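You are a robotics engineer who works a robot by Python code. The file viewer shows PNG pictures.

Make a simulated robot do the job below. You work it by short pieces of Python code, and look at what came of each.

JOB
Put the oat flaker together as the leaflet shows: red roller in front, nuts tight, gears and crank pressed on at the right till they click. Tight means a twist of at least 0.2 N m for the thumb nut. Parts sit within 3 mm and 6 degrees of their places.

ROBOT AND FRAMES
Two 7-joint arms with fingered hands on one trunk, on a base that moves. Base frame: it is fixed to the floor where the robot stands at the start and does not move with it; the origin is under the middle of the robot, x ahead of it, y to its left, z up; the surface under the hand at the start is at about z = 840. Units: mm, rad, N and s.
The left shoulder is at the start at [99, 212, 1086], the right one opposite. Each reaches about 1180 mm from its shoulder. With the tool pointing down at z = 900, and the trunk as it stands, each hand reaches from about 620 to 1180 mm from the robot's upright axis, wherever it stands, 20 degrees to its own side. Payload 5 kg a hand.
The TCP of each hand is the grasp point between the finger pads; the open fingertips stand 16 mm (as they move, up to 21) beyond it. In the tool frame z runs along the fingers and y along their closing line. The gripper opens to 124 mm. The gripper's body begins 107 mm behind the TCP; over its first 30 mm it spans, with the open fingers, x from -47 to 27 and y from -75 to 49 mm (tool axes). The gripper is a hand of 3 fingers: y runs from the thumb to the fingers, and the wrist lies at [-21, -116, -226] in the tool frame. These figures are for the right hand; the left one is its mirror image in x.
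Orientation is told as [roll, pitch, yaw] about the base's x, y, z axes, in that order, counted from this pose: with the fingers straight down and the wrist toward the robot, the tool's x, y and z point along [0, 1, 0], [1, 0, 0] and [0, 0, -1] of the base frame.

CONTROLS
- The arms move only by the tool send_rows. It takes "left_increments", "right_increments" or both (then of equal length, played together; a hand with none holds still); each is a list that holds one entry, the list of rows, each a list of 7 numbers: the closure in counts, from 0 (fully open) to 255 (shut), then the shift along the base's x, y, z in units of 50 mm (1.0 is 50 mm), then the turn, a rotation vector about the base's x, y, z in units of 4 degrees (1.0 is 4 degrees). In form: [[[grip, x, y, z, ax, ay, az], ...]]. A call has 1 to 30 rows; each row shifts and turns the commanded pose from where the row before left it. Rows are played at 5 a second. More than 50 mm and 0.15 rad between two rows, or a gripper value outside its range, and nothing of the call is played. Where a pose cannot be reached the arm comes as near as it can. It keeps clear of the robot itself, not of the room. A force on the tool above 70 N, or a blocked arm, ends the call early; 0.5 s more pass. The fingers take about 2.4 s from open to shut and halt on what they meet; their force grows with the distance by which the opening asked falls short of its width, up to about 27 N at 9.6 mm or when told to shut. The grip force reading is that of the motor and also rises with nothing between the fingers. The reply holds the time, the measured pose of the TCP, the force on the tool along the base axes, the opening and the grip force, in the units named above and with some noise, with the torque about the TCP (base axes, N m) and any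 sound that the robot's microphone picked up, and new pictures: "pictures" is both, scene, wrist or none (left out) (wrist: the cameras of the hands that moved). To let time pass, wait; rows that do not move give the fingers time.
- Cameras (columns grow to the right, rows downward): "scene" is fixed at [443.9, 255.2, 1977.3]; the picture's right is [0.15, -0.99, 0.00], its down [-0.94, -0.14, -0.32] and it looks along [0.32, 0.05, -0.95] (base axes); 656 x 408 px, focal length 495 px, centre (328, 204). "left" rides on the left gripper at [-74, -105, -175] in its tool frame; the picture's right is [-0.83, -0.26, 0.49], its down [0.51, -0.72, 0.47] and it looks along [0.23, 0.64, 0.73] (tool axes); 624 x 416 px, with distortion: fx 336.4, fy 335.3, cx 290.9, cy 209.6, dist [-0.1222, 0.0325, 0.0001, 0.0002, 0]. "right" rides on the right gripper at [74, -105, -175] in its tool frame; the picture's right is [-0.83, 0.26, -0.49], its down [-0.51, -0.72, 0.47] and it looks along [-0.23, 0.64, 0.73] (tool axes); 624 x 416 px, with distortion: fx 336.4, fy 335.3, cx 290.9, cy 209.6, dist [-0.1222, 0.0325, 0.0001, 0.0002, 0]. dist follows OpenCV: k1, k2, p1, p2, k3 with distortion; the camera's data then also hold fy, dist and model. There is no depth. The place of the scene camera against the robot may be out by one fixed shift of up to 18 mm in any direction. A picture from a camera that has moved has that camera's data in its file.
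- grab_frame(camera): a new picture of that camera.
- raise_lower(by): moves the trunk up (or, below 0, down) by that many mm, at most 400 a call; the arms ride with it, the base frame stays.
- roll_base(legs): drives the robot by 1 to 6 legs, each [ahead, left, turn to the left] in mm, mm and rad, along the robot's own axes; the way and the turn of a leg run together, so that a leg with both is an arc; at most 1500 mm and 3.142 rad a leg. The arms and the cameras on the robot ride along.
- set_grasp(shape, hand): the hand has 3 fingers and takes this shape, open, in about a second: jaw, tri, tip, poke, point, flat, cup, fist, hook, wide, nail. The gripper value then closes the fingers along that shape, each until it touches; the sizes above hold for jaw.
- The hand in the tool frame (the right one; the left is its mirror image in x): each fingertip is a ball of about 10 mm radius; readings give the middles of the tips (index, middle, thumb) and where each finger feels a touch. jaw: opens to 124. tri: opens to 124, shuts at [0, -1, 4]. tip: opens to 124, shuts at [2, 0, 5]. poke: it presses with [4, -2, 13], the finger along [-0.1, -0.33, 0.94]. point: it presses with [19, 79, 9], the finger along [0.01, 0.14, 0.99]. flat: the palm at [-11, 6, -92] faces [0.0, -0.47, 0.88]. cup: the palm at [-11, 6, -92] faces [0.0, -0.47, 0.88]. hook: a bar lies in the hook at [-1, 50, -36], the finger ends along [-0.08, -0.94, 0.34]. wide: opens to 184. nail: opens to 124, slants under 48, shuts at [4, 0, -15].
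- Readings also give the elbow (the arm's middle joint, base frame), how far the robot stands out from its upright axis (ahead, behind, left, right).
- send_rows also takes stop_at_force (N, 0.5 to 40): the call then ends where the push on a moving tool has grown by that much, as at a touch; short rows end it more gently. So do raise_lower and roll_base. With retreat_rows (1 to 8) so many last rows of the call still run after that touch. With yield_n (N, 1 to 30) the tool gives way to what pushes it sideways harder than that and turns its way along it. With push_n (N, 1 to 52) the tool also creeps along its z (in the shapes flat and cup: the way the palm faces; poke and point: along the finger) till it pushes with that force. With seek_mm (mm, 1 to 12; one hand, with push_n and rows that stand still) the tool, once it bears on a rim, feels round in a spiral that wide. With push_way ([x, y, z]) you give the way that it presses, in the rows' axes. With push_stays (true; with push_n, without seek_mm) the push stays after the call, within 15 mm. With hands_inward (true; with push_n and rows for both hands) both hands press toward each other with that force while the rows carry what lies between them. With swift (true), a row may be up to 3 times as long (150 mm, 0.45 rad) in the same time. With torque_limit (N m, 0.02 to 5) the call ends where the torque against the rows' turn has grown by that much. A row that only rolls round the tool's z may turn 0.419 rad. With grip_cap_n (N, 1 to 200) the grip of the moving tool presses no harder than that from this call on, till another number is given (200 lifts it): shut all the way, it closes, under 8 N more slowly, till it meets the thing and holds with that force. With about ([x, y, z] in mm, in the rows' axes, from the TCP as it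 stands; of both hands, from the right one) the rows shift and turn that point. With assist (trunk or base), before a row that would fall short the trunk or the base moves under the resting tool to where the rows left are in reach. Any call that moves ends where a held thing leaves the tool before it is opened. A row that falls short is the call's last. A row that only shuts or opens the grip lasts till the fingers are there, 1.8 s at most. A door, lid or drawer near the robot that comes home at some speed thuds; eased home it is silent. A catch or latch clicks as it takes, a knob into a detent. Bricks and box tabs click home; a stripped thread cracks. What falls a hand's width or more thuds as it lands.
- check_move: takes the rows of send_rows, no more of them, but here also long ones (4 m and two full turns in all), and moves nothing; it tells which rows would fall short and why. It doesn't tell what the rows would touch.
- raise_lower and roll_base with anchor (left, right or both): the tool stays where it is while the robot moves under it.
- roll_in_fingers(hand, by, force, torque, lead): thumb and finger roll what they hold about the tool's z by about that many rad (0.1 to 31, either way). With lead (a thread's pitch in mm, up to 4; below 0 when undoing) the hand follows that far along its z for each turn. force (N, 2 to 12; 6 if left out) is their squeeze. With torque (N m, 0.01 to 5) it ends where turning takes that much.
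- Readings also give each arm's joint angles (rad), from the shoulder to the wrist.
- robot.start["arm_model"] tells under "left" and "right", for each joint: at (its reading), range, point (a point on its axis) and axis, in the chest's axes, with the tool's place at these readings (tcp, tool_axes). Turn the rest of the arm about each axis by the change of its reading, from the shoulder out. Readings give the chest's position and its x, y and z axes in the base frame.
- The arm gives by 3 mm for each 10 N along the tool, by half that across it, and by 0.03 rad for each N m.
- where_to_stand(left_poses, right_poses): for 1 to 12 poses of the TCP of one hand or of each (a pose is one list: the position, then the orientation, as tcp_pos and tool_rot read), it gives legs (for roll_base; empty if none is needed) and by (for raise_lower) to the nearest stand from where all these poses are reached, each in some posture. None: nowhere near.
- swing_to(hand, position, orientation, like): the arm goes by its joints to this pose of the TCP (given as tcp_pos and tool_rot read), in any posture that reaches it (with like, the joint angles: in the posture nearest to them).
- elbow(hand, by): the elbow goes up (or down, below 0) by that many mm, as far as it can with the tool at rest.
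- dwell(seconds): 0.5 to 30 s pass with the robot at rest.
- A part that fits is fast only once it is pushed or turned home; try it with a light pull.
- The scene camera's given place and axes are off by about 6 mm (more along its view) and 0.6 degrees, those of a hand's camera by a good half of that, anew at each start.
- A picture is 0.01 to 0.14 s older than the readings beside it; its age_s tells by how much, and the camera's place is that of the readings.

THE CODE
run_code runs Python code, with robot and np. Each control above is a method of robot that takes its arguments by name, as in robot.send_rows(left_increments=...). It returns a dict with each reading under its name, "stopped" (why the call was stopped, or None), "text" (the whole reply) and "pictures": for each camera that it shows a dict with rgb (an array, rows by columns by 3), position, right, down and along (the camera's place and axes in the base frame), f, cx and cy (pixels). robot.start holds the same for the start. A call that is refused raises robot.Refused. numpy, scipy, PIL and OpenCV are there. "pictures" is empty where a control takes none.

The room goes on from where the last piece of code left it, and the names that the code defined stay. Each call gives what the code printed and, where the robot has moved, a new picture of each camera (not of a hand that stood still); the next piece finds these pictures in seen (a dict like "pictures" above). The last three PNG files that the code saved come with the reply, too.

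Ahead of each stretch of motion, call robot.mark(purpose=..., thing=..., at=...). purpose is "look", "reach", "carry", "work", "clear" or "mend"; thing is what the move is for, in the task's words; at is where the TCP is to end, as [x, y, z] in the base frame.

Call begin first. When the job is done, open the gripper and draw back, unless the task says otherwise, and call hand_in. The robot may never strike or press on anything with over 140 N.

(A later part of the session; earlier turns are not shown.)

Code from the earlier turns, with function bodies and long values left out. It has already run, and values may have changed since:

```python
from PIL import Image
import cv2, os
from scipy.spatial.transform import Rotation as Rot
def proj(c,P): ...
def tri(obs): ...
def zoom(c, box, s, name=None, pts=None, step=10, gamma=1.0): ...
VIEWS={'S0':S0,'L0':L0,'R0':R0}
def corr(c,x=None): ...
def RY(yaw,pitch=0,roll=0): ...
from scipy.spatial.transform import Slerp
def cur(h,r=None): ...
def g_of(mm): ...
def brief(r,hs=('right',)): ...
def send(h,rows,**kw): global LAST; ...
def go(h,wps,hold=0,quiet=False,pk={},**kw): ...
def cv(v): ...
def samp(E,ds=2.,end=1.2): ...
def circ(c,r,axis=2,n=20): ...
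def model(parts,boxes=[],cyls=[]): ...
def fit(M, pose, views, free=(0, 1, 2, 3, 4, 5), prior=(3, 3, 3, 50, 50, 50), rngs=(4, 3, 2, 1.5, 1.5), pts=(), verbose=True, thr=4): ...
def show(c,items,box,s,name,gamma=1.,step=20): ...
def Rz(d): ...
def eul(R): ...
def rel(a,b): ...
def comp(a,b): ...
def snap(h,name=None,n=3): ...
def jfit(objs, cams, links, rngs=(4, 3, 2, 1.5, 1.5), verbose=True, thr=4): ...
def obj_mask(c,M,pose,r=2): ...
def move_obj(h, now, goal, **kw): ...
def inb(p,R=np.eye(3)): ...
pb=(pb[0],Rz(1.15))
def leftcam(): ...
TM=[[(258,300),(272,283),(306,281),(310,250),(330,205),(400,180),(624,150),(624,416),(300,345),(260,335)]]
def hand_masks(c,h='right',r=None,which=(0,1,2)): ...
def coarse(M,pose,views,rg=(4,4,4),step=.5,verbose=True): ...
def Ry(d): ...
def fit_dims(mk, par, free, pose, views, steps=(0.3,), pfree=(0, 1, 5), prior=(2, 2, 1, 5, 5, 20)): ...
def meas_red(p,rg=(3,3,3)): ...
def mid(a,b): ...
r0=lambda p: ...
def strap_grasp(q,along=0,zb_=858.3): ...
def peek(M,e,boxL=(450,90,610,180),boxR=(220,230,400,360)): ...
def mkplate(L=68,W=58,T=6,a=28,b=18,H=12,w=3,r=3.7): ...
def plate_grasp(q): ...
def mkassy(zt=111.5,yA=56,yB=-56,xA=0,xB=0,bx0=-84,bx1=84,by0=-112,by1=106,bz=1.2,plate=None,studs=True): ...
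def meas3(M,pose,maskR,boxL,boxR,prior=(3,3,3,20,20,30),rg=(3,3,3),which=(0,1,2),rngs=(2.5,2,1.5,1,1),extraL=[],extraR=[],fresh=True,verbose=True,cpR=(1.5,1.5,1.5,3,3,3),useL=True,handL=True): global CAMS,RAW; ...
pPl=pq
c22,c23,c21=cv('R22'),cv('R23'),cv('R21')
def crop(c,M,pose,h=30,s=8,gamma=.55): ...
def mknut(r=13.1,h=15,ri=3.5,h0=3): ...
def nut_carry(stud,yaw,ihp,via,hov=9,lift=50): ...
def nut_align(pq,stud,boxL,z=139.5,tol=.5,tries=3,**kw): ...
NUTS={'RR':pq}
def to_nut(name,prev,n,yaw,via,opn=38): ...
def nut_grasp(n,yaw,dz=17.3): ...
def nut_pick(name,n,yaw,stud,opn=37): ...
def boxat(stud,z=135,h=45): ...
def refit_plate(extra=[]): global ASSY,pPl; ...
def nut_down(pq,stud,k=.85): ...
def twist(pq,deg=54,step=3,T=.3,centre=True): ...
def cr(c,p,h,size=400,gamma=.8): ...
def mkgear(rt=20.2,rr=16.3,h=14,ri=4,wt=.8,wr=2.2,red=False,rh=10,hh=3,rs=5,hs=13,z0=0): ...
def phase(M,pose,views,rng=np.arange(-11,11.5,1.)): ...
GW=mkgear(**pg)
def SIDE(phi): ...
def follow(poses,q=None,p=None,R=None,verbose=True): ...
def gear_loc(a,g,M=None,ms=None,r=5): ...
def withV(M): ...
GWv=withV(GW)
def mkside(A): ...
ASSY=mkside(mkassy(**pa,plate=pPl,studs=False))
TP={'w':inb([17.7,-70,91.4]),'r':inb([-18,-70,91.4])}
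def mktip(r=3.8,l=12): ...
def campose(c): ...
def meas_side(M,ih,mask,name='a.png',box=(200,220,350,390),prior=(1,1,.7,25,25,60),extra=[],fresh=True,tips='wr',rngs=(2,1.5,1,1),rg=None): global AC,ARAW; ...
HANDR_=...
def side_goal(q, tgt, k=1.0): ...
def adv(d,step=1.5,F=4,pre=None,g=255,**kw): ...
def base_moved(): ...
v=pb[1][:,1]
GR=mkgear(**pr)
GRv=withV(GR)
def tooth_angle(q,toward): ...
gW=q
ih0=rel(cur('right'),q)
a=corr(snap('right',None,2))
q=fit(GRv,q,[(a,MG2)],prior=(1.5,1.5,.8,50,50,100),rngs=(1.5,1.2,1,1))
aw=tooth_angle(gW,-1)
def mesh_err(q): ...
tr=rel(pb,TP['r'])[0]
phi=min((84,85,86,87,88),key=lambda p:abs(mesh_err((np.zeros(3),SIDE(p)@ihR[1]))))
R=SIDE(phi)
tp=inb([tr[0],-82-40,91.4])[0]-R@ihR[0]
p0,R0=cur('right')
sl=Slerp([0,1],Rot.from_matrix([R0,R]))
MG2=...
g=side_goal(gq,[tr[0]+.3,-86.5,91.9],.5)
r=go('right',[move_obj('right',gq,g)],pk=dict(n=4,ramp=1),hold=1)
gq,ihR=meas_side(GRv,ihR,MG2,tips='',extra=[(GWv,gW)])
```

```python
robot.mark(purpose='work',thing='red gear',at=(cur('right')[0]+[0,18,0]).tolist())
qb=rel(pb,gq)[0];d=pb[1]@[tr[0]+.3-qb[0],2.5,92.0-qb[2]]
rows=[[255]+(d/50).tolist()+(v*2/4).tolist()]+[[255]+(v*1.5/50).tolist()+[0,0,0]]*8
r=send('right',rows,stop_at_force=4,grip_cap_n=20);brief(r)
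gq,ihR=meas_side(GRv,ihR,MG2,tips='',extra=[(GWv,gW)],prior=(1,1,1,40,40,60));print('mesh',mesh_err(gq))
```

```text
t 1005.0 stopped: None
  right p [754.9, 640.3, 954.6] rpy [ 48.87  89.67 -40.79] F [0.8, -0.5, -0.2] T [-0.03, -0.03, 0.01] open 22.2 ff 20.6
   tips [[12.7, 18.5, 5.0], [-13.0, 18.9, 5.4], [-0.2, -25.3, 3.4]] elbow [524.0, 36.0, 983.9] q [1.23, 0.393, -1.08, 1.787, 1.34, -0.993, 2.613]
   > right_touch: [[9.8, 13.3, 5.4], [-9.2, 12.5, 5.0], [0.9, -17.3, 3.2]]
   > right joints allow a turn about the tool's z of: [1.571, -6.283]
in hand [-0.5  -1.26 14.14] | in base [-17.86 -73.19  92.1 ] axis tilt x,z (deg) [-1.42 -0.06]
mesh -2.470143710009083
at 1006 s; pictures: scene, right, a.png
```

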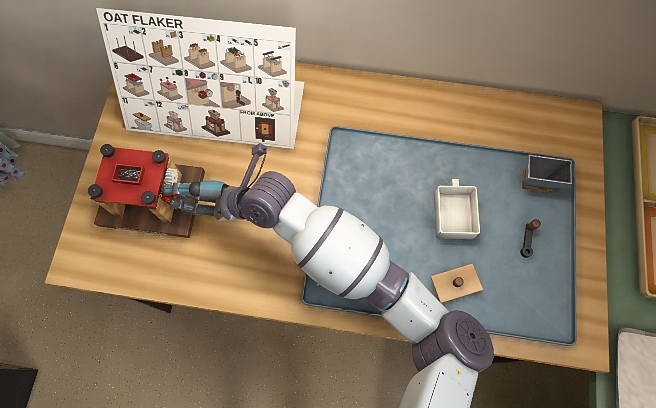

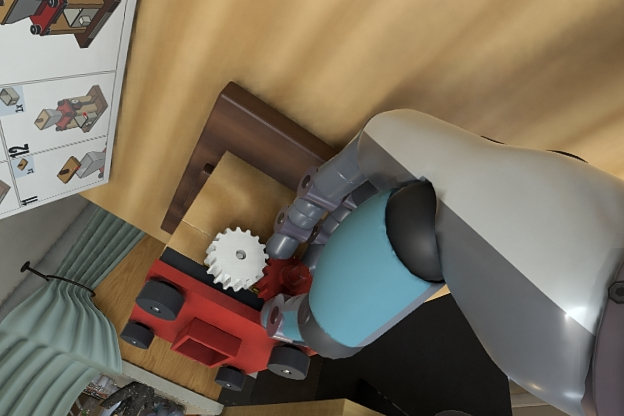

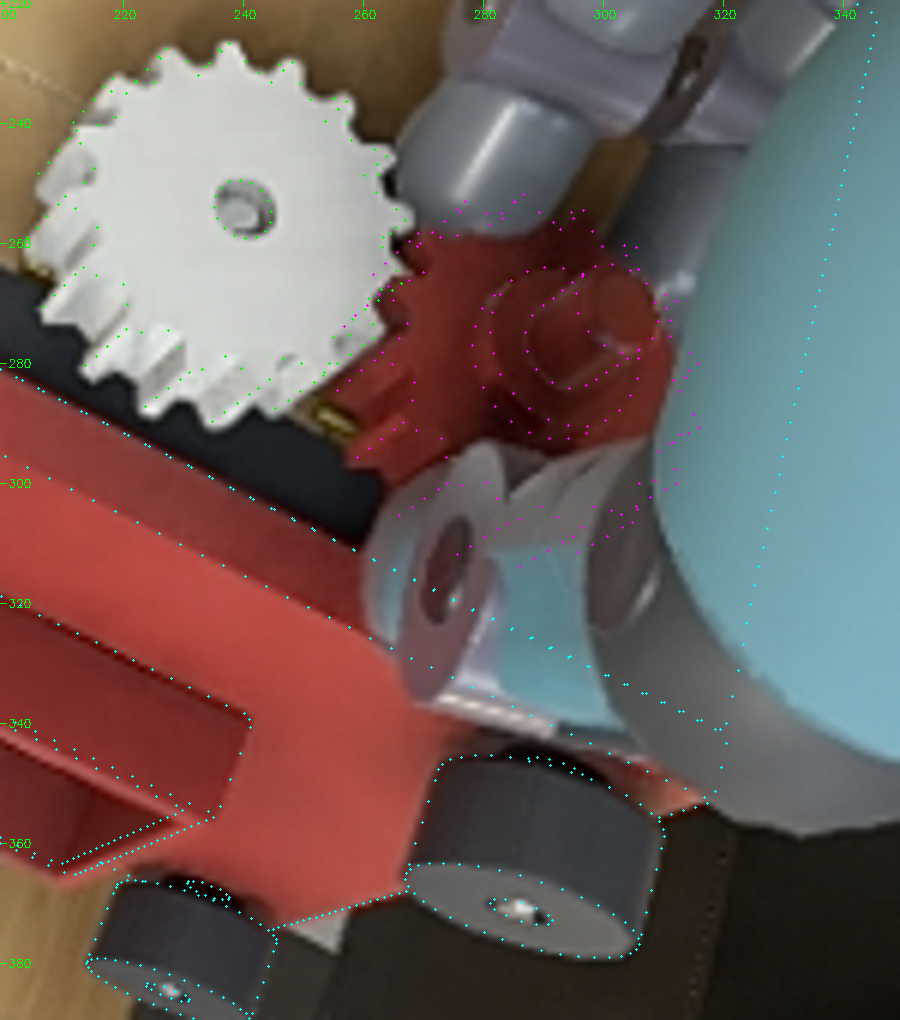

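```python
r=send('right',[[255,0,0,0,0,0,0]]*6,push_n=10,push_way=v.tolist());brief(r)
gq,ihR=meas_side(GRv,ihR,MG2,tips='',extra=[(GWv,gW)],prior=(1,1,1.5,40,40,60));print('mesh',mesh_err(gq))
base_moved();
```

```text
t 1009.4 stopped: None
  right p [754.4, 645.4, 956.4] rpy [119.63  89.73  29.79] F [-0.5, -16.4, 0.5] T [0.21, 0.01, -0.19] open 19.4 ff 20.1
   tips [[12.8, 16.0, 4.6], [-13.4, 17.0, 4.4], [1.2, -21.4, 2.8]] elbow [522.8, 39.2, 982.1] q [1.229, 0.38, -1.08, 1.782, 1.332, -0.99, 2.62]
   > left_mean force: [0.09, -0.09, 0.02]
   > right_mean force: [0.05, -6.13, -0.21]
   > right joints allow a turn about the tool's z of: [1.571, -6.283]
   > heard: snap
in hand [-0.18 -1.15 15.09] | in base [-17.47 -67.75  93.31] axis tilt x,z (deg) [-2.37  0.68]
mesh -3.3405855189899754
flaker moved [-1.92  3.29  0.  ] [ 0.    0.   -0.15]
at 1012 s; pictures: scene, right, a.png
```

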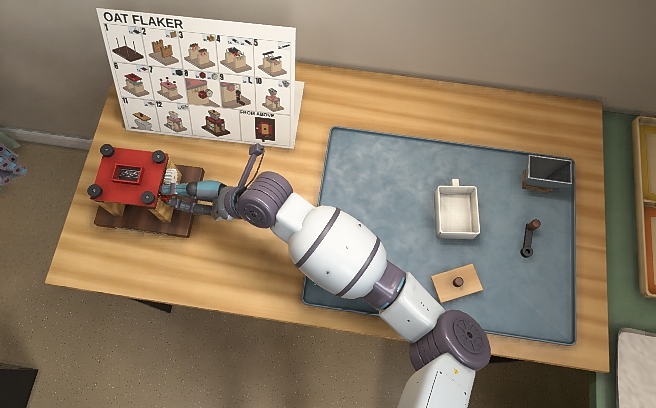

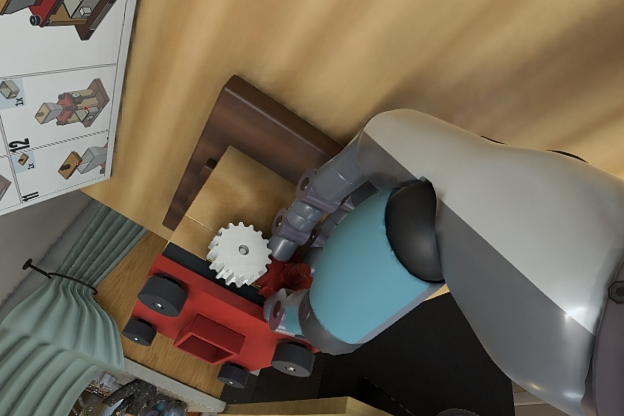

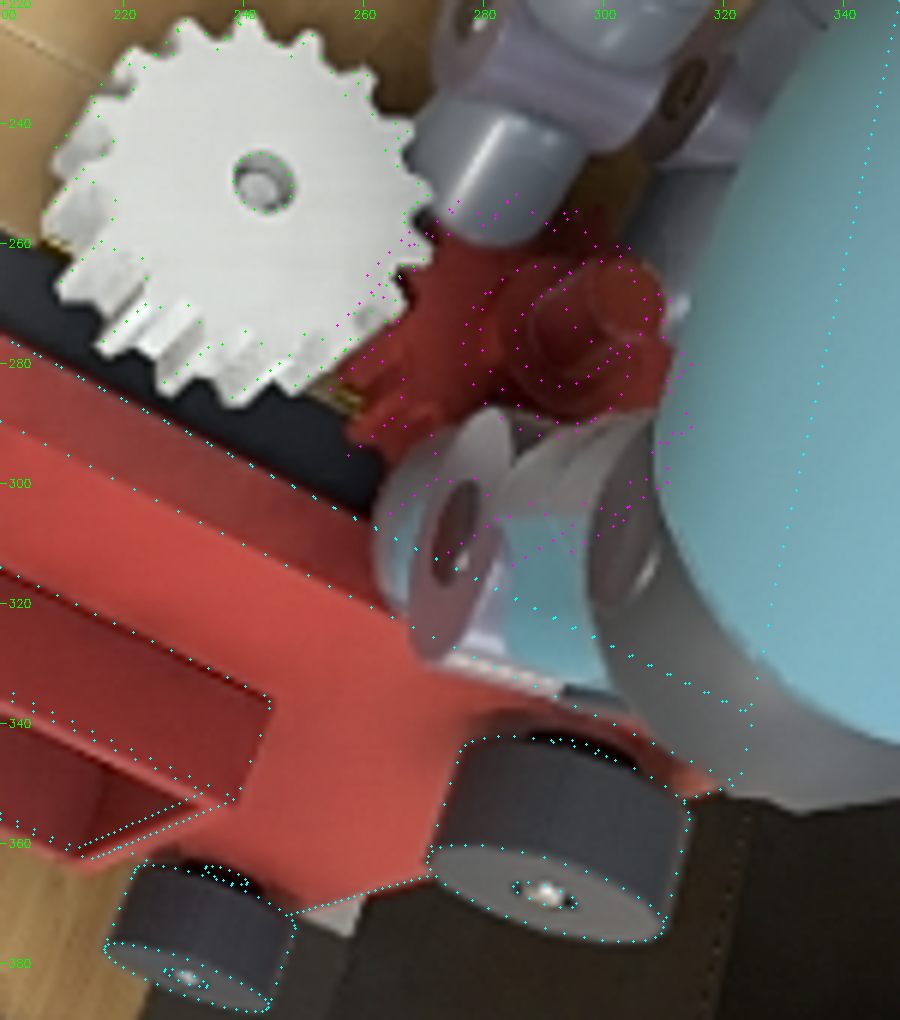

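```python
r=send('right',[[255]+(-v*2.5/50).tolist()+[0,0,0]]+[[255,0,0,0,0,0,0]]*2);brief(r)
gq,ihR=meas_side(GRv,ihR,MG2,tips='',extra=[(GWv,gW)],prior=(1,1,1.5,40,40,60));print('mesh',mesh_err(gq))
q=base_moved();b=leftcam();show(b,[(ASSY,pb)],(370,110,624,400),3.4,'b.png',.7)
```

```text
t 1015.4 stopped: None
  right p [753.7, 645.8, 956.0] rpy [132.75  89.84  42.97] F [-0.8, -13.7, 0.9] T [0.05, -0.03, -0.18] open 14.3 ff 19.8
   tips [[13.8, 15.7, 5.8], [-13.4, 16.8, 5.1], [-0.8, -20.1, 2.7]] elbow [521.4, 39.7, 980.4] q [1.227, 0.38, -1.08, 1.782, 1.332, -0.988, 2.62]
   > left_mean force: [0.06, -0.18, 0.19]
   > right_mean force: [-0.28, -5.89, 0.17]
   > right joints allow a turn about the tool's z of: [1.571, -6.283]
in hand [-0.76 -1.19 15.59] | in base [-17.42 -67.8   93.33] axis tilt x,z (deg) [-1.45  3.98]
mesh -2.951252281233508
flaker moved [-1.61  2.8   0.  ] [ 0.    0.   -0.37]
at 1019 s; pictures: scene, right, a.png, b.png
```

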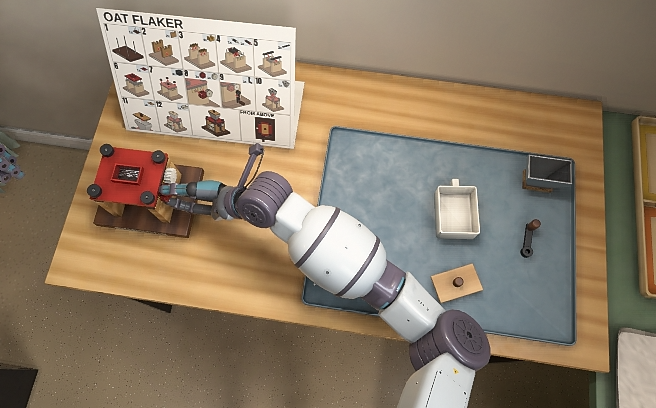

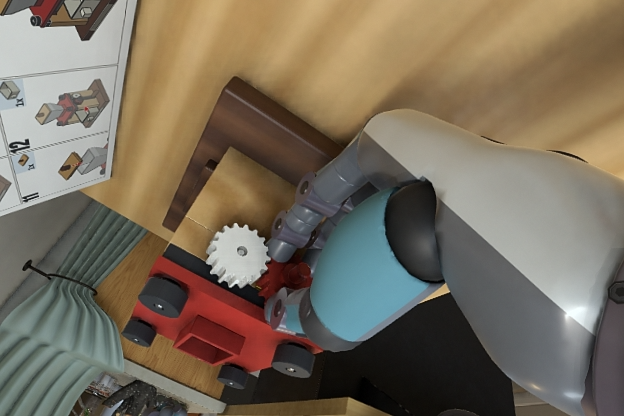

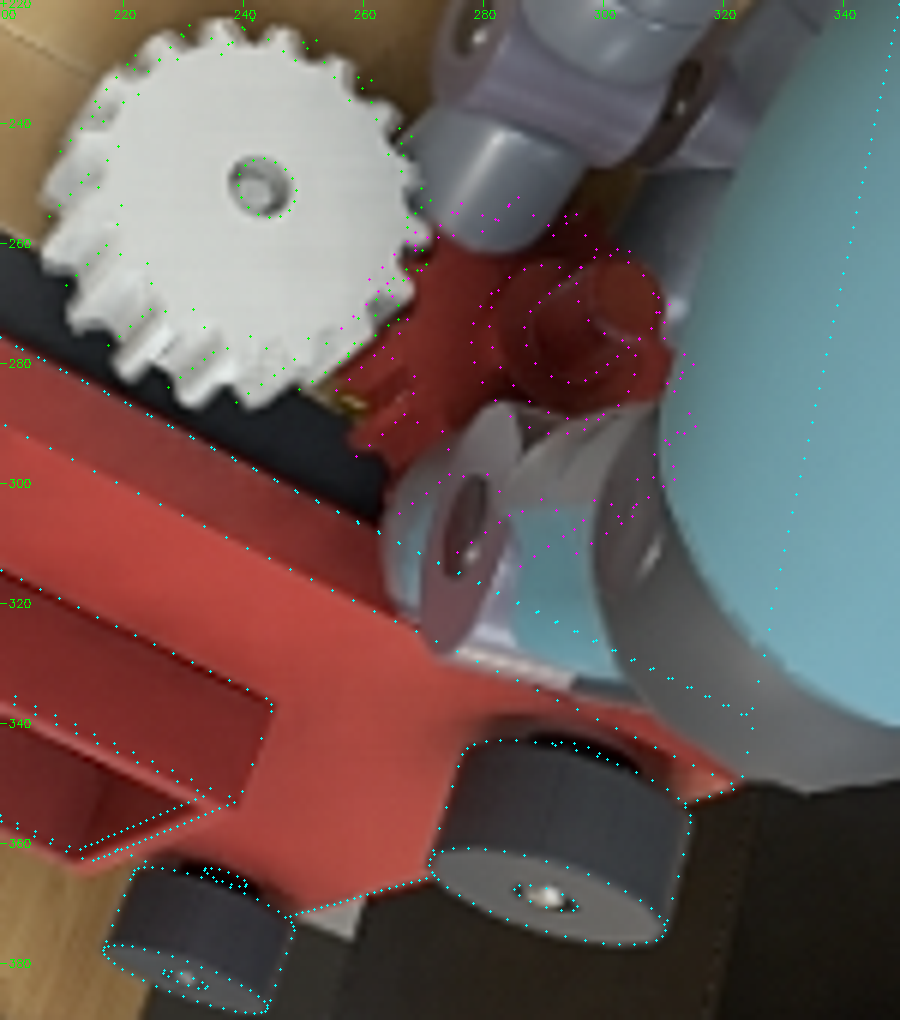

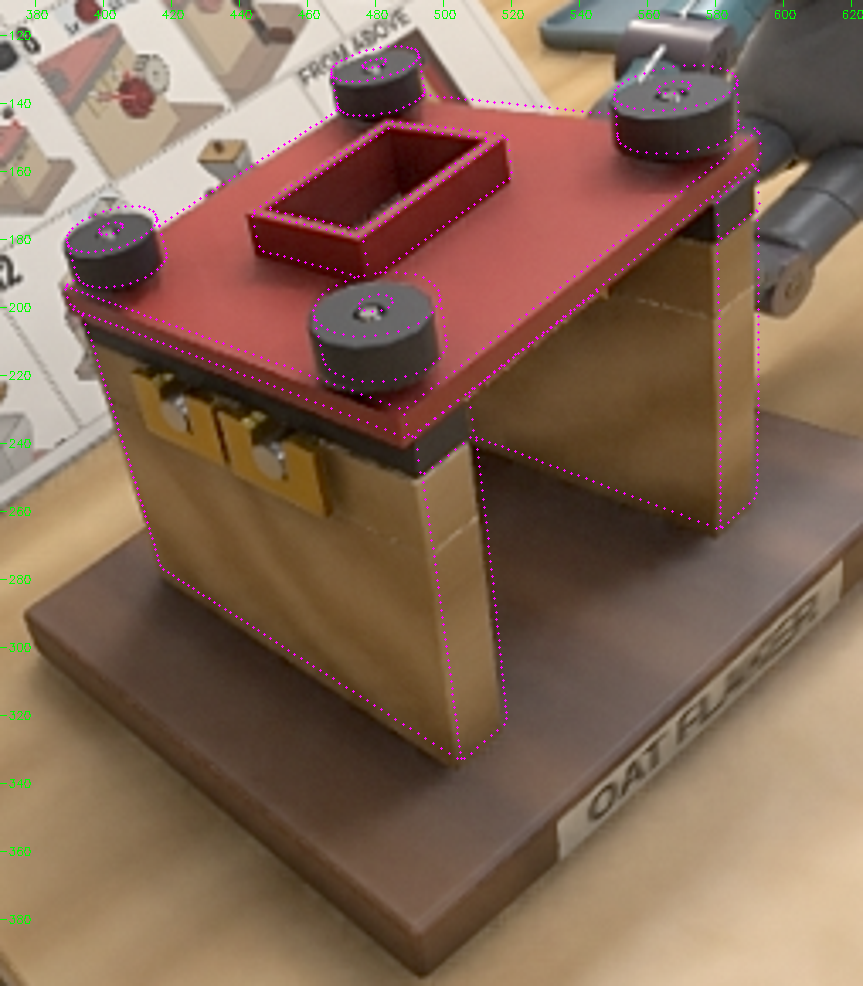

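```python
r=send('right',[[g_of(40),0,0,0,0,0,0]]+[[g_of(40),0,0,0,0,0,0]]*2);brief(r)
a=corr(snap('right',None,2));Image.fromarray(zoom(a,(200,210,340,340),7,gamma=.6)).save('a.png')
q=base_moved();b=leftcam();show(b,[(ASSY,q)],(370,110,624,400),3.4,'b.png',.7)
```

```text
t 1024.5 stopped: None
  right p [754.1, 648.0, 955.9] rpy [81.13 89.84 -8.54] F [-0.4, -0.9, -0.5] T [-0.01, -0.02, -0.02] open 38.2 ff 0.1
   tips [[12.2, 30.0, 4.8], [-11.2, 30.7, 5.1], [-0.1, -31.2, 4.5]] elbow [523.7, 43.6, 979.9] q [1.23, 0.377, -1.082, 1.78, 1.328, -0.991, 2.621]
   > left_mean force: [0.11, 0.02, 0.1]
   > right_mean force: [-0.13, -1.22, -0.47]
   > right joints allow a turn about the tool's z of: [1.571, -6.283]
flaker moved [-1.36  2.97  0.  ] [ 0.    0.   -0.51]
at 1027 s; pictures: scene, right, a.png, b.png
```

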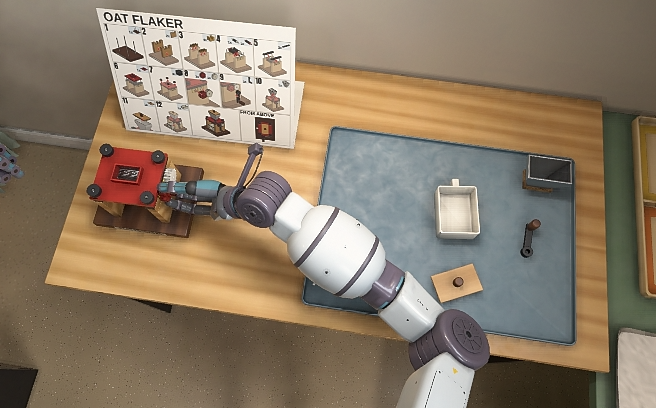

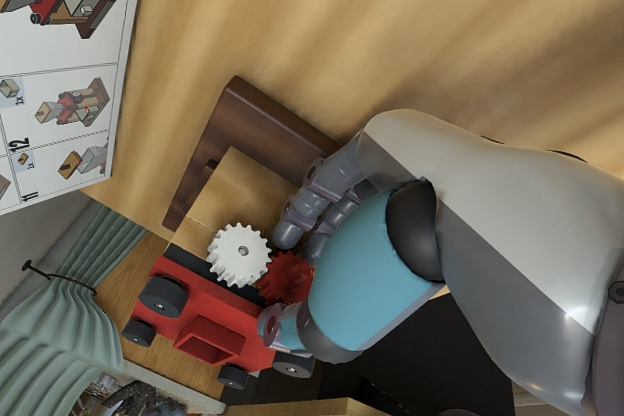

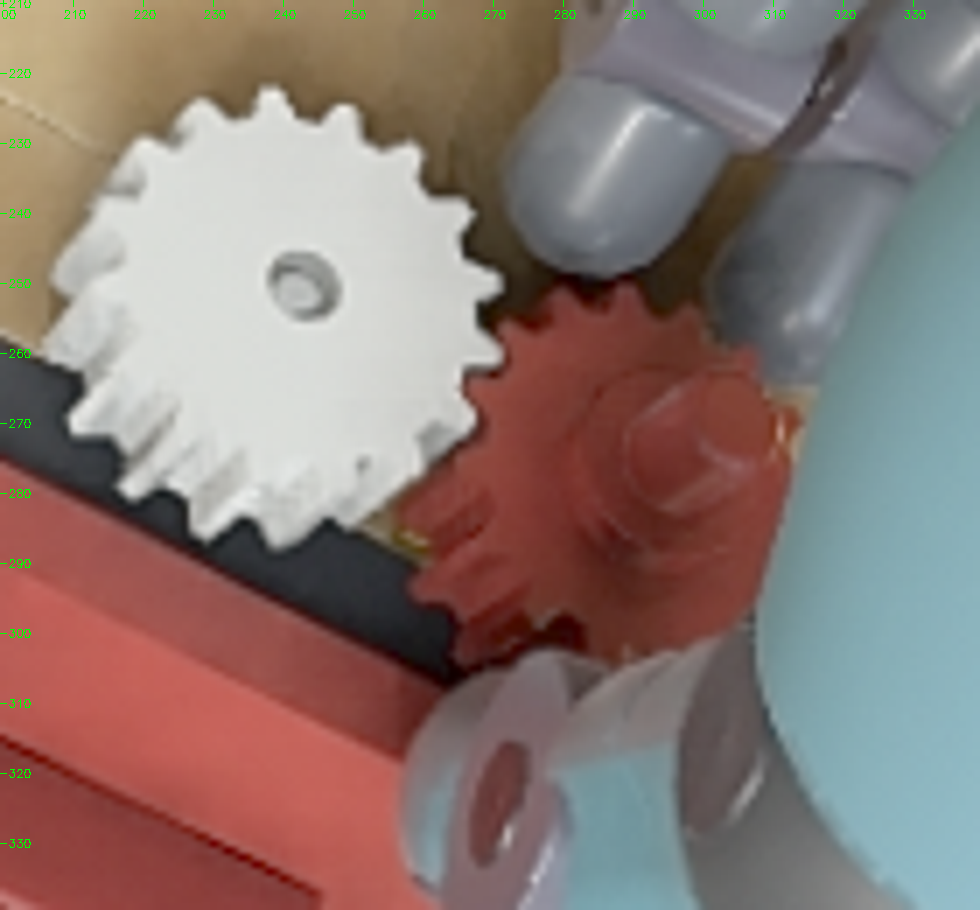

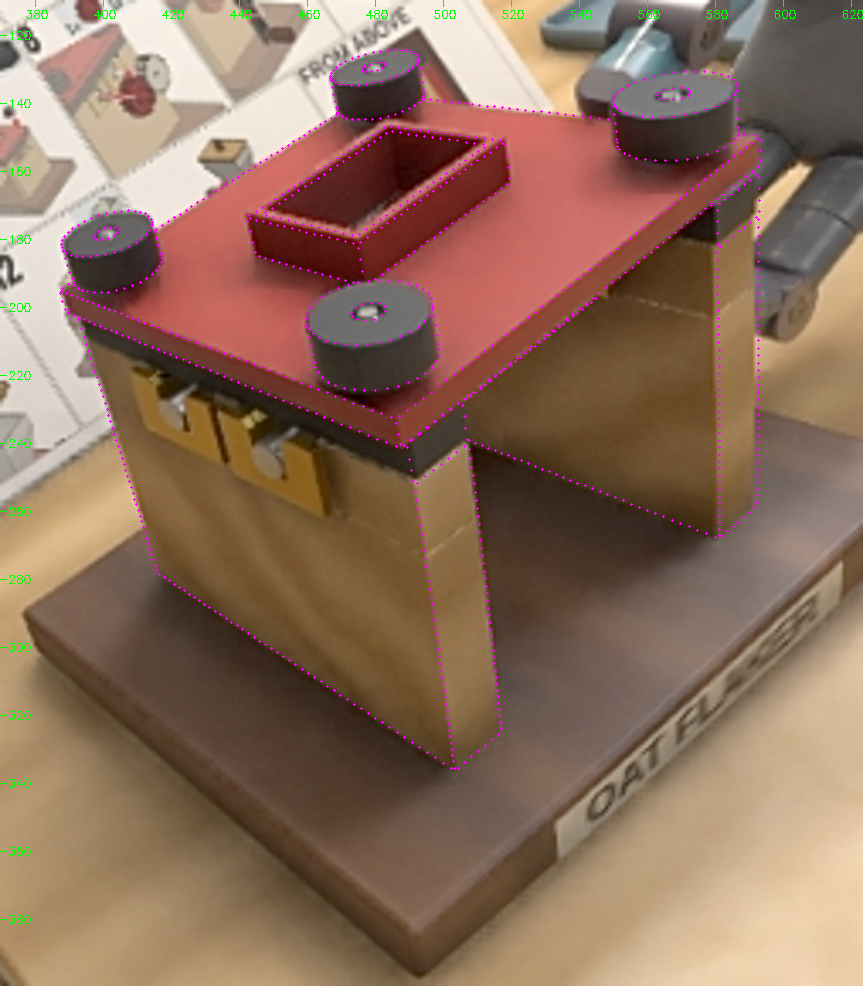

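```python
def rebase(q):
    global pb,gW,pPl,gRed
    f=lambda p:comp(q,rel(pb,p))
    for D in (TP,NUTS):
        for k in D: D[k]=f(D[k])
    gW=f(gW);pPl=f(pPl);gRed=f(gRed);pb=q
pb0=pb;gRed=(inb([tr[0],-69,91.4])[0],gq[1]);rebase(q);v=pb[1][:,1]
c27=cv('R27')
print('hub',tri([(c21,(286.8,359.7)),(c27,(177.5,201.3))]),'handle',tri([(c21,(387.5,392.5)),(c27,(234.7,129))]))
Image.fromarray(np.hstack([zoom(c21,(255,330,405,416),4,gamma=.55)[:344],zoom(c27,(145,110,265,235),2.76,gamma=.55)[:344]])).save('a.png')
Image.fromarray(zoom(c27,(145,110,265,235),8,gamma=.55)).save('b.png')
```

```text
hub (array([ 768.36, -147.32,  864.82]), [[-0.2, 0.0], [0.0, -0.2]]) handle (array([ 829.26, -151.77,  892.59]), [[-0.2, 0.0], [0.0, -0.1]])
at 1027 s; pictures: a.png, b.png
```

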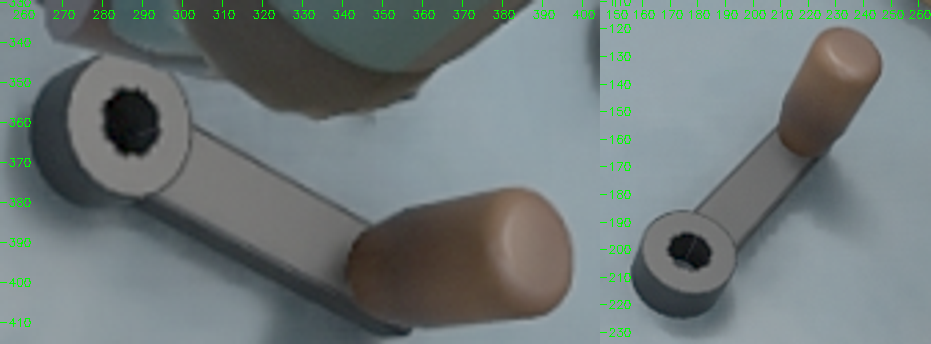

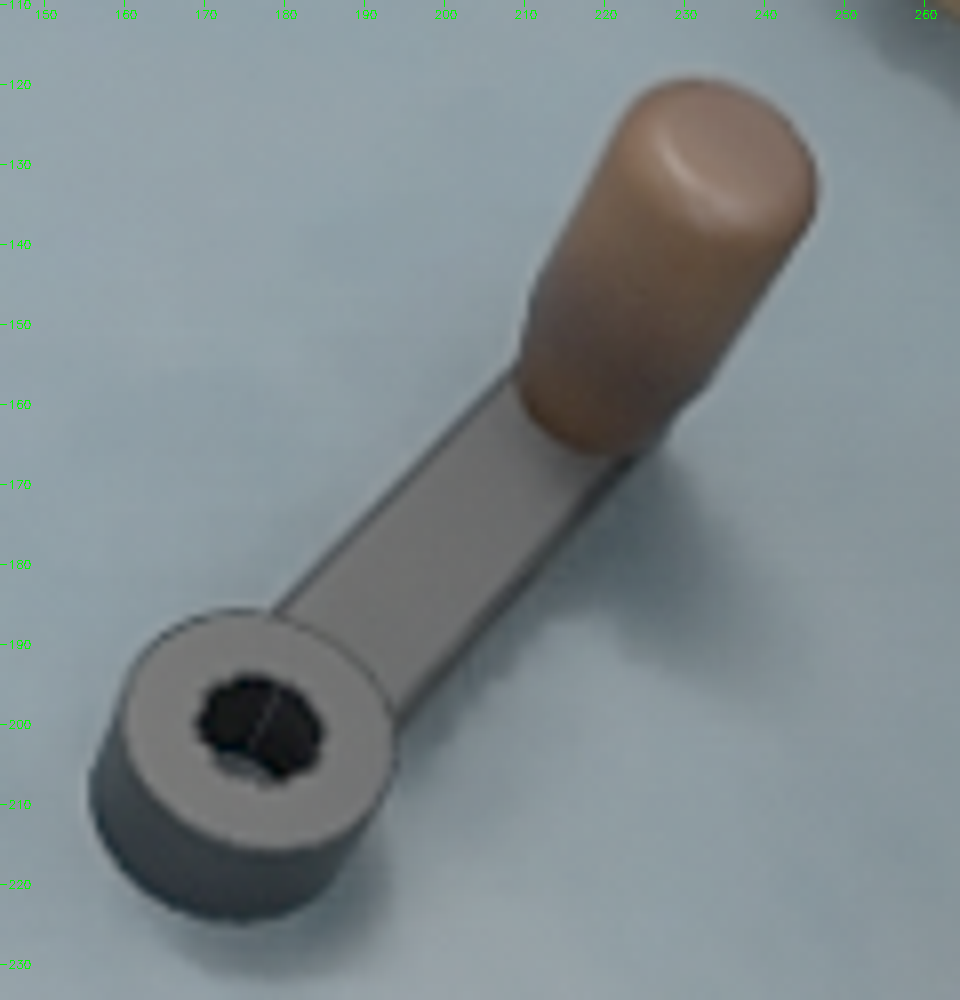

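```python
def mkcrank(r=12,h=14,ri=5.2,w=7,za=3,zb=9,L=60,rk=9,zk=44):
    E=[(np.array([11.,s*w,z]),np.array([L-3.,s*w,z])) for s in (-1,1) for z in (za,zb)]
    return model([circ(np.array([0,0,h]),r,2,36),circ(np.array([0,0,0.]),r,2,36),circ(np.array([0,0,h]),ri,2,16),samp(E,2.5)],boxes=[((10,-w,za),(L+6,w,zb))],cyls=[(np.zeros(3),r,2,0,h),(np.array([L,0,0.]),rk,2,zb+8,zk-3)])
pc_=dict(r=12,h=14,ri=5.2,w=7,za=3,zb=9,L=58,rk=9,zk=44)
CR=mkcrank(**pc_)
m21=[np.array([(258,290),(400,290),(400,330),(345,360),(318,360),(300,349),(262,343)],np.float32)]
ck=(np.array([768.,-147.3,850.5]),Rz(-4)@Ry(5))
cams=[(c21,[1.5,1.5,1.5,2,2,2]),(c27,[1.5,1.5,1.5,2,2,2])]
for it in range(3):
    O,C=jfit([(CR,ck,[3,3,3,60,150,60])],cams,[(0,0,m21),(0,1,[])],rngs=(3,2,1.5,1),verbose=False);ck=O[0]
    pc_=fit_dims(mkcrank,pc_,['r','h','ri','w','za','zb','L','rk'],ck,[(C[0],m21),(C[1],[])],pfree=(0,1,2),prior=(.5,.5,.5,5,5,20));CR=mkcrank(**pc_)
    print(ck[0],eul(ck[1]))
show(C[0],[(CR,ck)],(255,330,405,416),6,'a.png',.55);show(C[1],[(CR,ck)],(145,110,265,235),7,'b.png',.55)
```

```text
{'r': np.float64(11.73), 'h': np.float64(13.98), 'ri': np.float64(5.52), 'w': np.float64(7.15), 'za': np.float64(7.93), 'zb': np.float64(9.18), 'L': np.float64(61.57), 'rk': np.float64(10.16), 'zk': 44} [[772.0, -144.9, 843.3], [769.9, -146.5, 848.2]]
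[ 770.25 -146.5   848.12] [-0.42  1.03 -4.74]
{'r': np.float64(11.66), 'h': np.float64(13.93), 'ri': np.float64(5.5), 'w': np.float64(7.11), 'za': np.float64(9.1), 'zb': np.float64(9.18), 'L': np.float64(61.16), 'rk': np.float64(10.09), 'zk': 44} [[771.5, -145.8, 845.2], [769.6, -146.0, 848.4]]
[ 771.39 -145.72  845.44] [-0.47  1.1  -4.81]
{'r': np.float64(11.63), 'h': np.float64(13.97), 'ri': np.float64(5.5), 'w': np.float64(7.1), 'za': np.float64(9.33), 'zb': np.float64(9.28), 'L': np.float64(60.77), 'rk': np.float64(10.05), 'zk': 44} [[771.4, -145.7, 845.2], [769.9, -145.9, 847.9]]
[ 771.34 -145.67  845.39] [-0.26  1.15 -4.88]
at 1027 s; pictures: a.png, b.png
```

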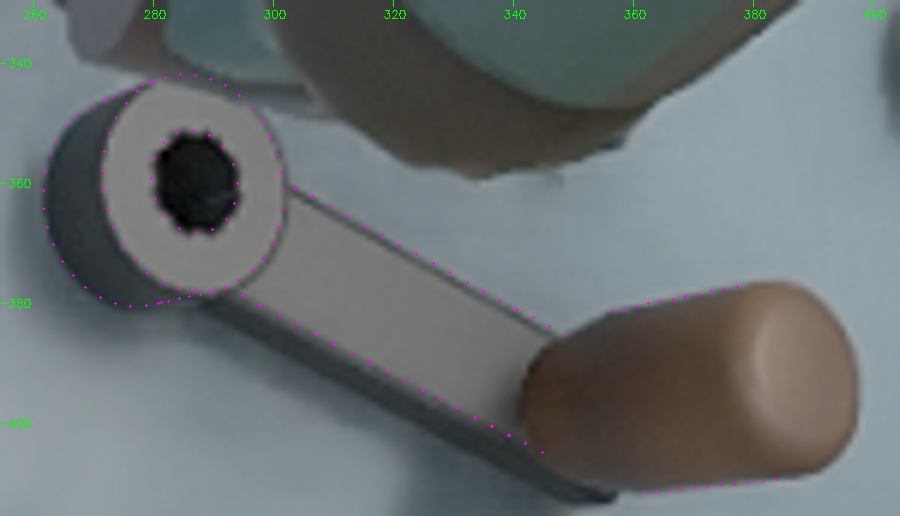

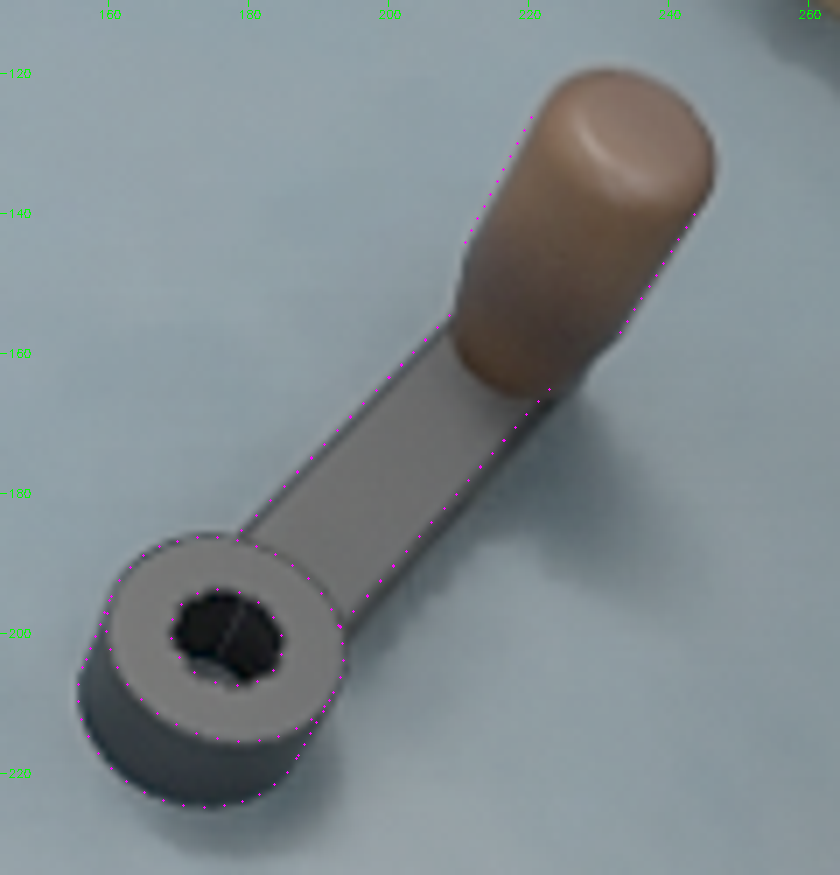

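```python
for k in VIEWS:
    c=cv(k);u=proj(c,np.array([[790,-148,860.]]))[0]
    if 20<u[0]<604 and 20<u[1]<400: print(k,u.round(0),np.linalg.norm(c['position']-[790,-148,860]).round(0),end=' | ')
ims=[cr(cv(k),(798,-149,866),h,gamma=.55) for k,h in (('R11',95),('R13',62),('S0',25))]
Image.fromarray(np.hstack(ims)).save('a.png')
```

```text
S0 [529. 243.] 1210.0 | R0 [208. 383.] 493.0 | S1 [529. 243.] 1210.0 | R7 [318. 329.] 391.0 | R8 [365. 309.] 328.0 | R11 [147. 297.] 229.0 | R12 [158. 282.] 191.0 | R13 [244. 195.] 274.0 | R15 [544. 366.] 550.0 | R16 [573. 361.] 531.0 | R17 [525. 369.] 556.0 | R18 [577. 366.] 533.0 | R19 [533. 322.] 577.0 | R21 [310. 373.] 246.0 | R27 [192. 184.] 252.0 | R28 [553. 320.] 582.0 |
at 1027 s; pictures: a.png
```

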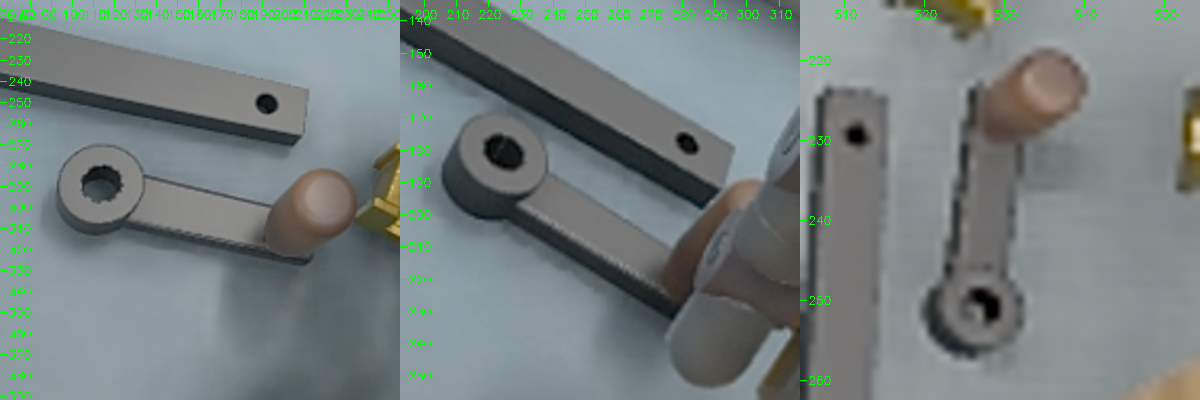

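```python
def mkcrank(r=11.5,h=14,ri=5.3,w=7,za=4,zb=10,L=60,rk=10,zk=46):
    E=[(np.array([11.,s*w,z]),np.array([L-12. if z==zb else L+3,s*w,z])) for s in (-1,1) for z in (za,zb)]
    return model([circ(np.array([0,0,h]),r,2,36),circ(np.array([0,0,0.]),r,2,36),circ(np.array([0,0,h]),ri,2,16),samp(E,2.5)],boxes=[((10,-w,za),(L+6,w,zb))],cyls=[(np.zeros(3),r,2,0,h),(np.array([L,0,0.]),rk,2,zb+10,zk-4)])
c11=cv('R11');c12=cv('R12');c13=cv('R13');m13=[np.array([(300,170),(283,200),(275,232),(300,260),(330,200)],np.float32)]
V4=[(c21,m21),(c27,[]),(c11,[]),(c12,[]),(c13,m13)]
best=None
for tilt in (0,4):
  pc_=dict(r=11.5,h=14,ri=5.3,w=7,za=3 if tilt==0 else 4,zb=9 if tilt==0 else 10,L=60,rk=10,zk=46);CR=mkcrank(**pc_)
  ck=(np.array([769.,-146.6,847.8]),Rz(-4.7)@Ry(tilt))
  for it in range(2):
    O,C=jfit([(CR,ck,[3,3,1,60,100,60])],[(c,[1.2,1.2,1.2,1,1,1]) for c,m in V4],[(0,i,m) for i,(c,m) in enumerate(V4)],rngs=(3,2,1.5,1),verbose=False);ck=O[0]
    pc_=fit_dims(mkcrank,pc_,['r','h','ri','w','za','zb','L','rk'],ck,[(c,m) for c,(c0,m) in zip(C,V4)],pfree=(0,1),prior=(.3,.3,.3,5,5,20));CR=mkcrank(**pc_)
    print(ck[0],eul(ck[1]))
ims=[]
for c,box in zip(C[:4],[(255,330,405,430),(125,115,305,235),(80,255,260,375),(70,220,280,360)]):
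    show(c,[(CR,ck)],box,600/(box[2]-box[0]),'t.png',.55);ims.append(cv2.resize(np.array(Image.open('t.png')),(600,400)))
Image.fromarray(np.vstack([np.hstack(ims[:2]),np.hstack(ims[2:])])).save('a.png')
```

```text
{'r': np.float64(11.55), 'h': np.float64(14.21), 'ri': np.float64(5.42), 'w': np.float64(7.0), 'za': np.float64(8.57), 'zb': np.float64(8.85), 'L': np.float64(58.54), 'rk': np.float64(10.31), 'zk': 46} [[770.0, -146.3, 847.9], [769.8, -146.2, 847.9], [769.9, -146.3, 847.9], [769.9, -146.2, 847.9], [769.9, -146.4, 847.9]]
[ 769.83 -146.26  847.87] [ 0.23  0.89 -4.83]
{'r': np.float64(11.57), 'h': np.float64(14.24), 'ri': np.float64(5.41), 'w': np.float64(6.99), 'za': np.float64(8.53), 'zb': np.float64(8.81), 'L': np.float64(58.53), 'rk': np.float64(10.28), 'zk': 46} [[769.9, -146.4, 848.1], [769.9, -146.4, 848.1], [769.9, -146.3, 848.1], [769.9, -146.4, 848.1], [769.9, -146.4, 848.1]]
[ 769.87 -146.38  848.06] [ 0.06  0.7  -4.85]
{'r': np.float64(11.57), 'h': np.float64(14.0), 'ri': np.float64(5.46), 'w': np.float64(7.01), 'za': np.float64(9.04), 'zb': np.float64(9.44), 'L': np.float64(59.78), 'rk': np.float64(9.97), 'zk': 46} [[769.9, -146.2, 847.6], [769.8, -146.3, 847.6], [769.8, -146.2, 847.6], [769.9, -146.1, 847.6], [769.8, -146.3, 847.6]]
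[ 769.77 -146.28  847.58] [-0.44  1.47 -5.02]
{'r': np.float64(11.6), 'h': np.float64(14.13), 'ri': np.float64(5.44), 'w': np.float64(7.01), 'za': np.float64(8.94), 'zb': np.float64(9.25), 'L': np.float64(58.52), 'rk': np.float64(10.29), 'zk': 46} [[770.0, -146.2, 847.5], [769.9, -146.1, 847.5], [770.0, -146.1, 847.5], [769.9, -146.1, 847.5], [770.0, -146.2, 847.5]]
[ 769.92 -146.19  847.51] [-0.2   1.12 -5.03]
at 1027 s; pictures: t.png, a.png
```

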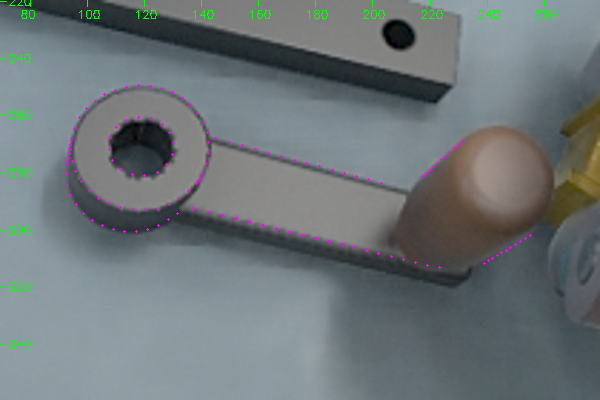

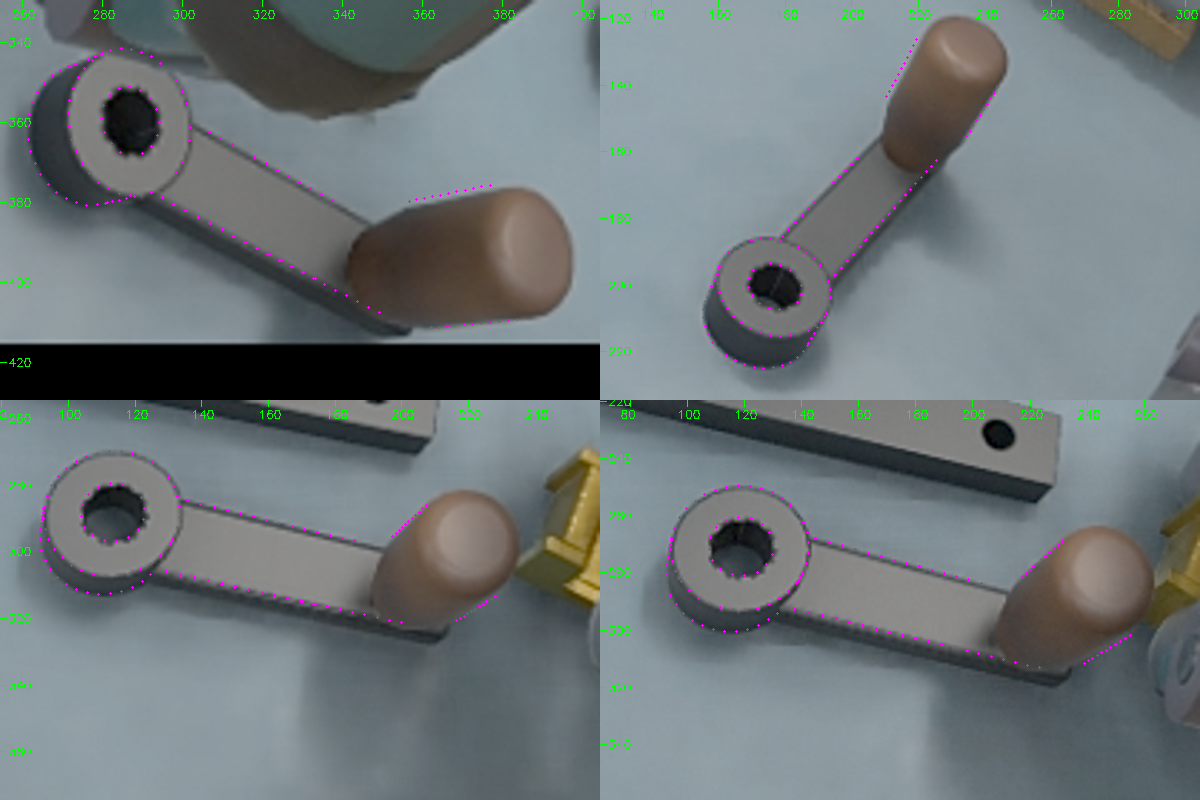

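```python
pc_.update(za=.5,zb=8.8,rk=9.3,L=58.5,h=14,r=11.5,ri=5.4);CR=mkcrank(**pc_)
ck=(np.array([769.9,-146.3,847.5]),Rz(-4.9))
p0,R0=cur('right')
robot.mark(purpose='clear',thing='red gear',at=(p0-v*55).tolist())
r=go('right',[(p0-v*55,None,g_of(42))],pk=dict(n=3),quiet=True)
a=corr(snap('right','R31',2))
R=RY(85);gp=np.r_[ck[0][:2],862.]
robot.mark(purpose='reach',thing='crank',at=gp.tolist())
sl=Slerp([0,1],Rot.from_matrix([R0,R]))
wp=[(np.array([770,380,1010.]),sl(.3).as_matrix(),g_of(42)),(np.array([775,50,1010.]),sl(.8).as_matrix(),g_of(38)),(gp+[0,15,95],R),(gp+[0,0,26],R)]
print(np.degrees(Rot.from_matrix(R@R0.T).magnitude()));follow([w[:2] for w in wp])
r=go('right',wp,pk=dict(v=44,blend=20),hold=1)
O,C=jfit([(ASSY,pb,[0]*6)],[(a,[2,2,2,3,3,3])],[(0,0,HANDR_+TM+[obj_mask(a,GWv,gW,3),obj_mask(a,GRv,gRed,3)])],rngs=(4,3,2,1.5,1),verbose=False);a31=C[0]
q=phase(GW,gW,[(a31,TM)]);gW=fit(GWv,q,[(a31,TM)],prior=(.5,1.5,.4,10,200,10),rngs=(2,1.5,1,1));print(rel(pb,gW)[0])
mm=TM+[obj_mask(a31,GW,gW,1)];gRed=(gRed[0],gW[1]);q=phase(GR,gRed,[(a31,mm)]);gRed=fit(GRv,q,[(a31,mm)],prior=(.5,1.5,.4,10,200,10),rngs=(2,1.5,1,1));print(rel(pb,gRed)[0])
show(a31,[(GWv,gW),(GRv,gRed),(ASSY,pb)],(180,240,310,380),6.5,'b.png',.7)
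a=corr(snap('right',None,2));MO=hand_masks(a)+TM
ck=coarse(CR,ck,[(a,MO)],(4,4,0));ck=fit(CR,ck,[(a,MO)],free=(0,1,5),rngs=(1.5,1,1));print(ck[0],eul(ck[1]))
show(a,[(CR,ck)],(220,220,400,380),5,'a.png',.6)
```

```text
176.11762608416933
True q [ 1.06  1.11 -0.58  1.31  1.83 -1.54 -1.49] elbow [ 339. -228. 1117.] wrist [ 781. -264. 1114.] [ 784. -231. 1070.]
t 1035.4 stopped: None
  right p [769.5, -144.2, 891.1] rpy [ 0.11 -0.11 85.37] F [0.3, 0.3, 0.1] T [0.0, -0.02, -0.02] open 37.4 ff 0.0
   tips [[12.0, 29.6, 4.7], [-12.4, 28.6, 4.8], [0.2, -30.2, 4.3]] elbow [340.0, -228.4, 1114.0] q [1.056, 1.103, -0.564, 1.312, 1.826, -1.553, -1.485]
   > right joints allow a turn about the tool's z of: [4.014, -1.745]
  phase 7.0 25.8 min 15.5
fit dx [ 1.25 -3.07  1.64  6.08 37.94 25.96] sd [ 0.24  0.86  0.47 11.54  5.75 13.28] n [122] med px 0.17
[ 19.91 -72.7   93.25]
  phase -5.0 12.8 min 4.8
fit dx [-0.43 -0.21  0.15 -0.29 48.73 78.22] sd [ 0.32  0.81  0.37  9.    8.72 13.99] n [77] med px 0.165
[-18.   -69.2   91.55]
  coarse [0. 1. 0.] score 22.0 next 14.7 [1.  2.5 0. ]
fit dx [-0.03  0.21  0.    0.    0.    0.  ] sd [ 0.12  0.18 50.  ] n [40] med px 0.205
[ 769.87 -145.09  847.5 ] [ 0.   0.  -4.9]
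at 1038 s; pictures: scene, right, b.png, a.png
```

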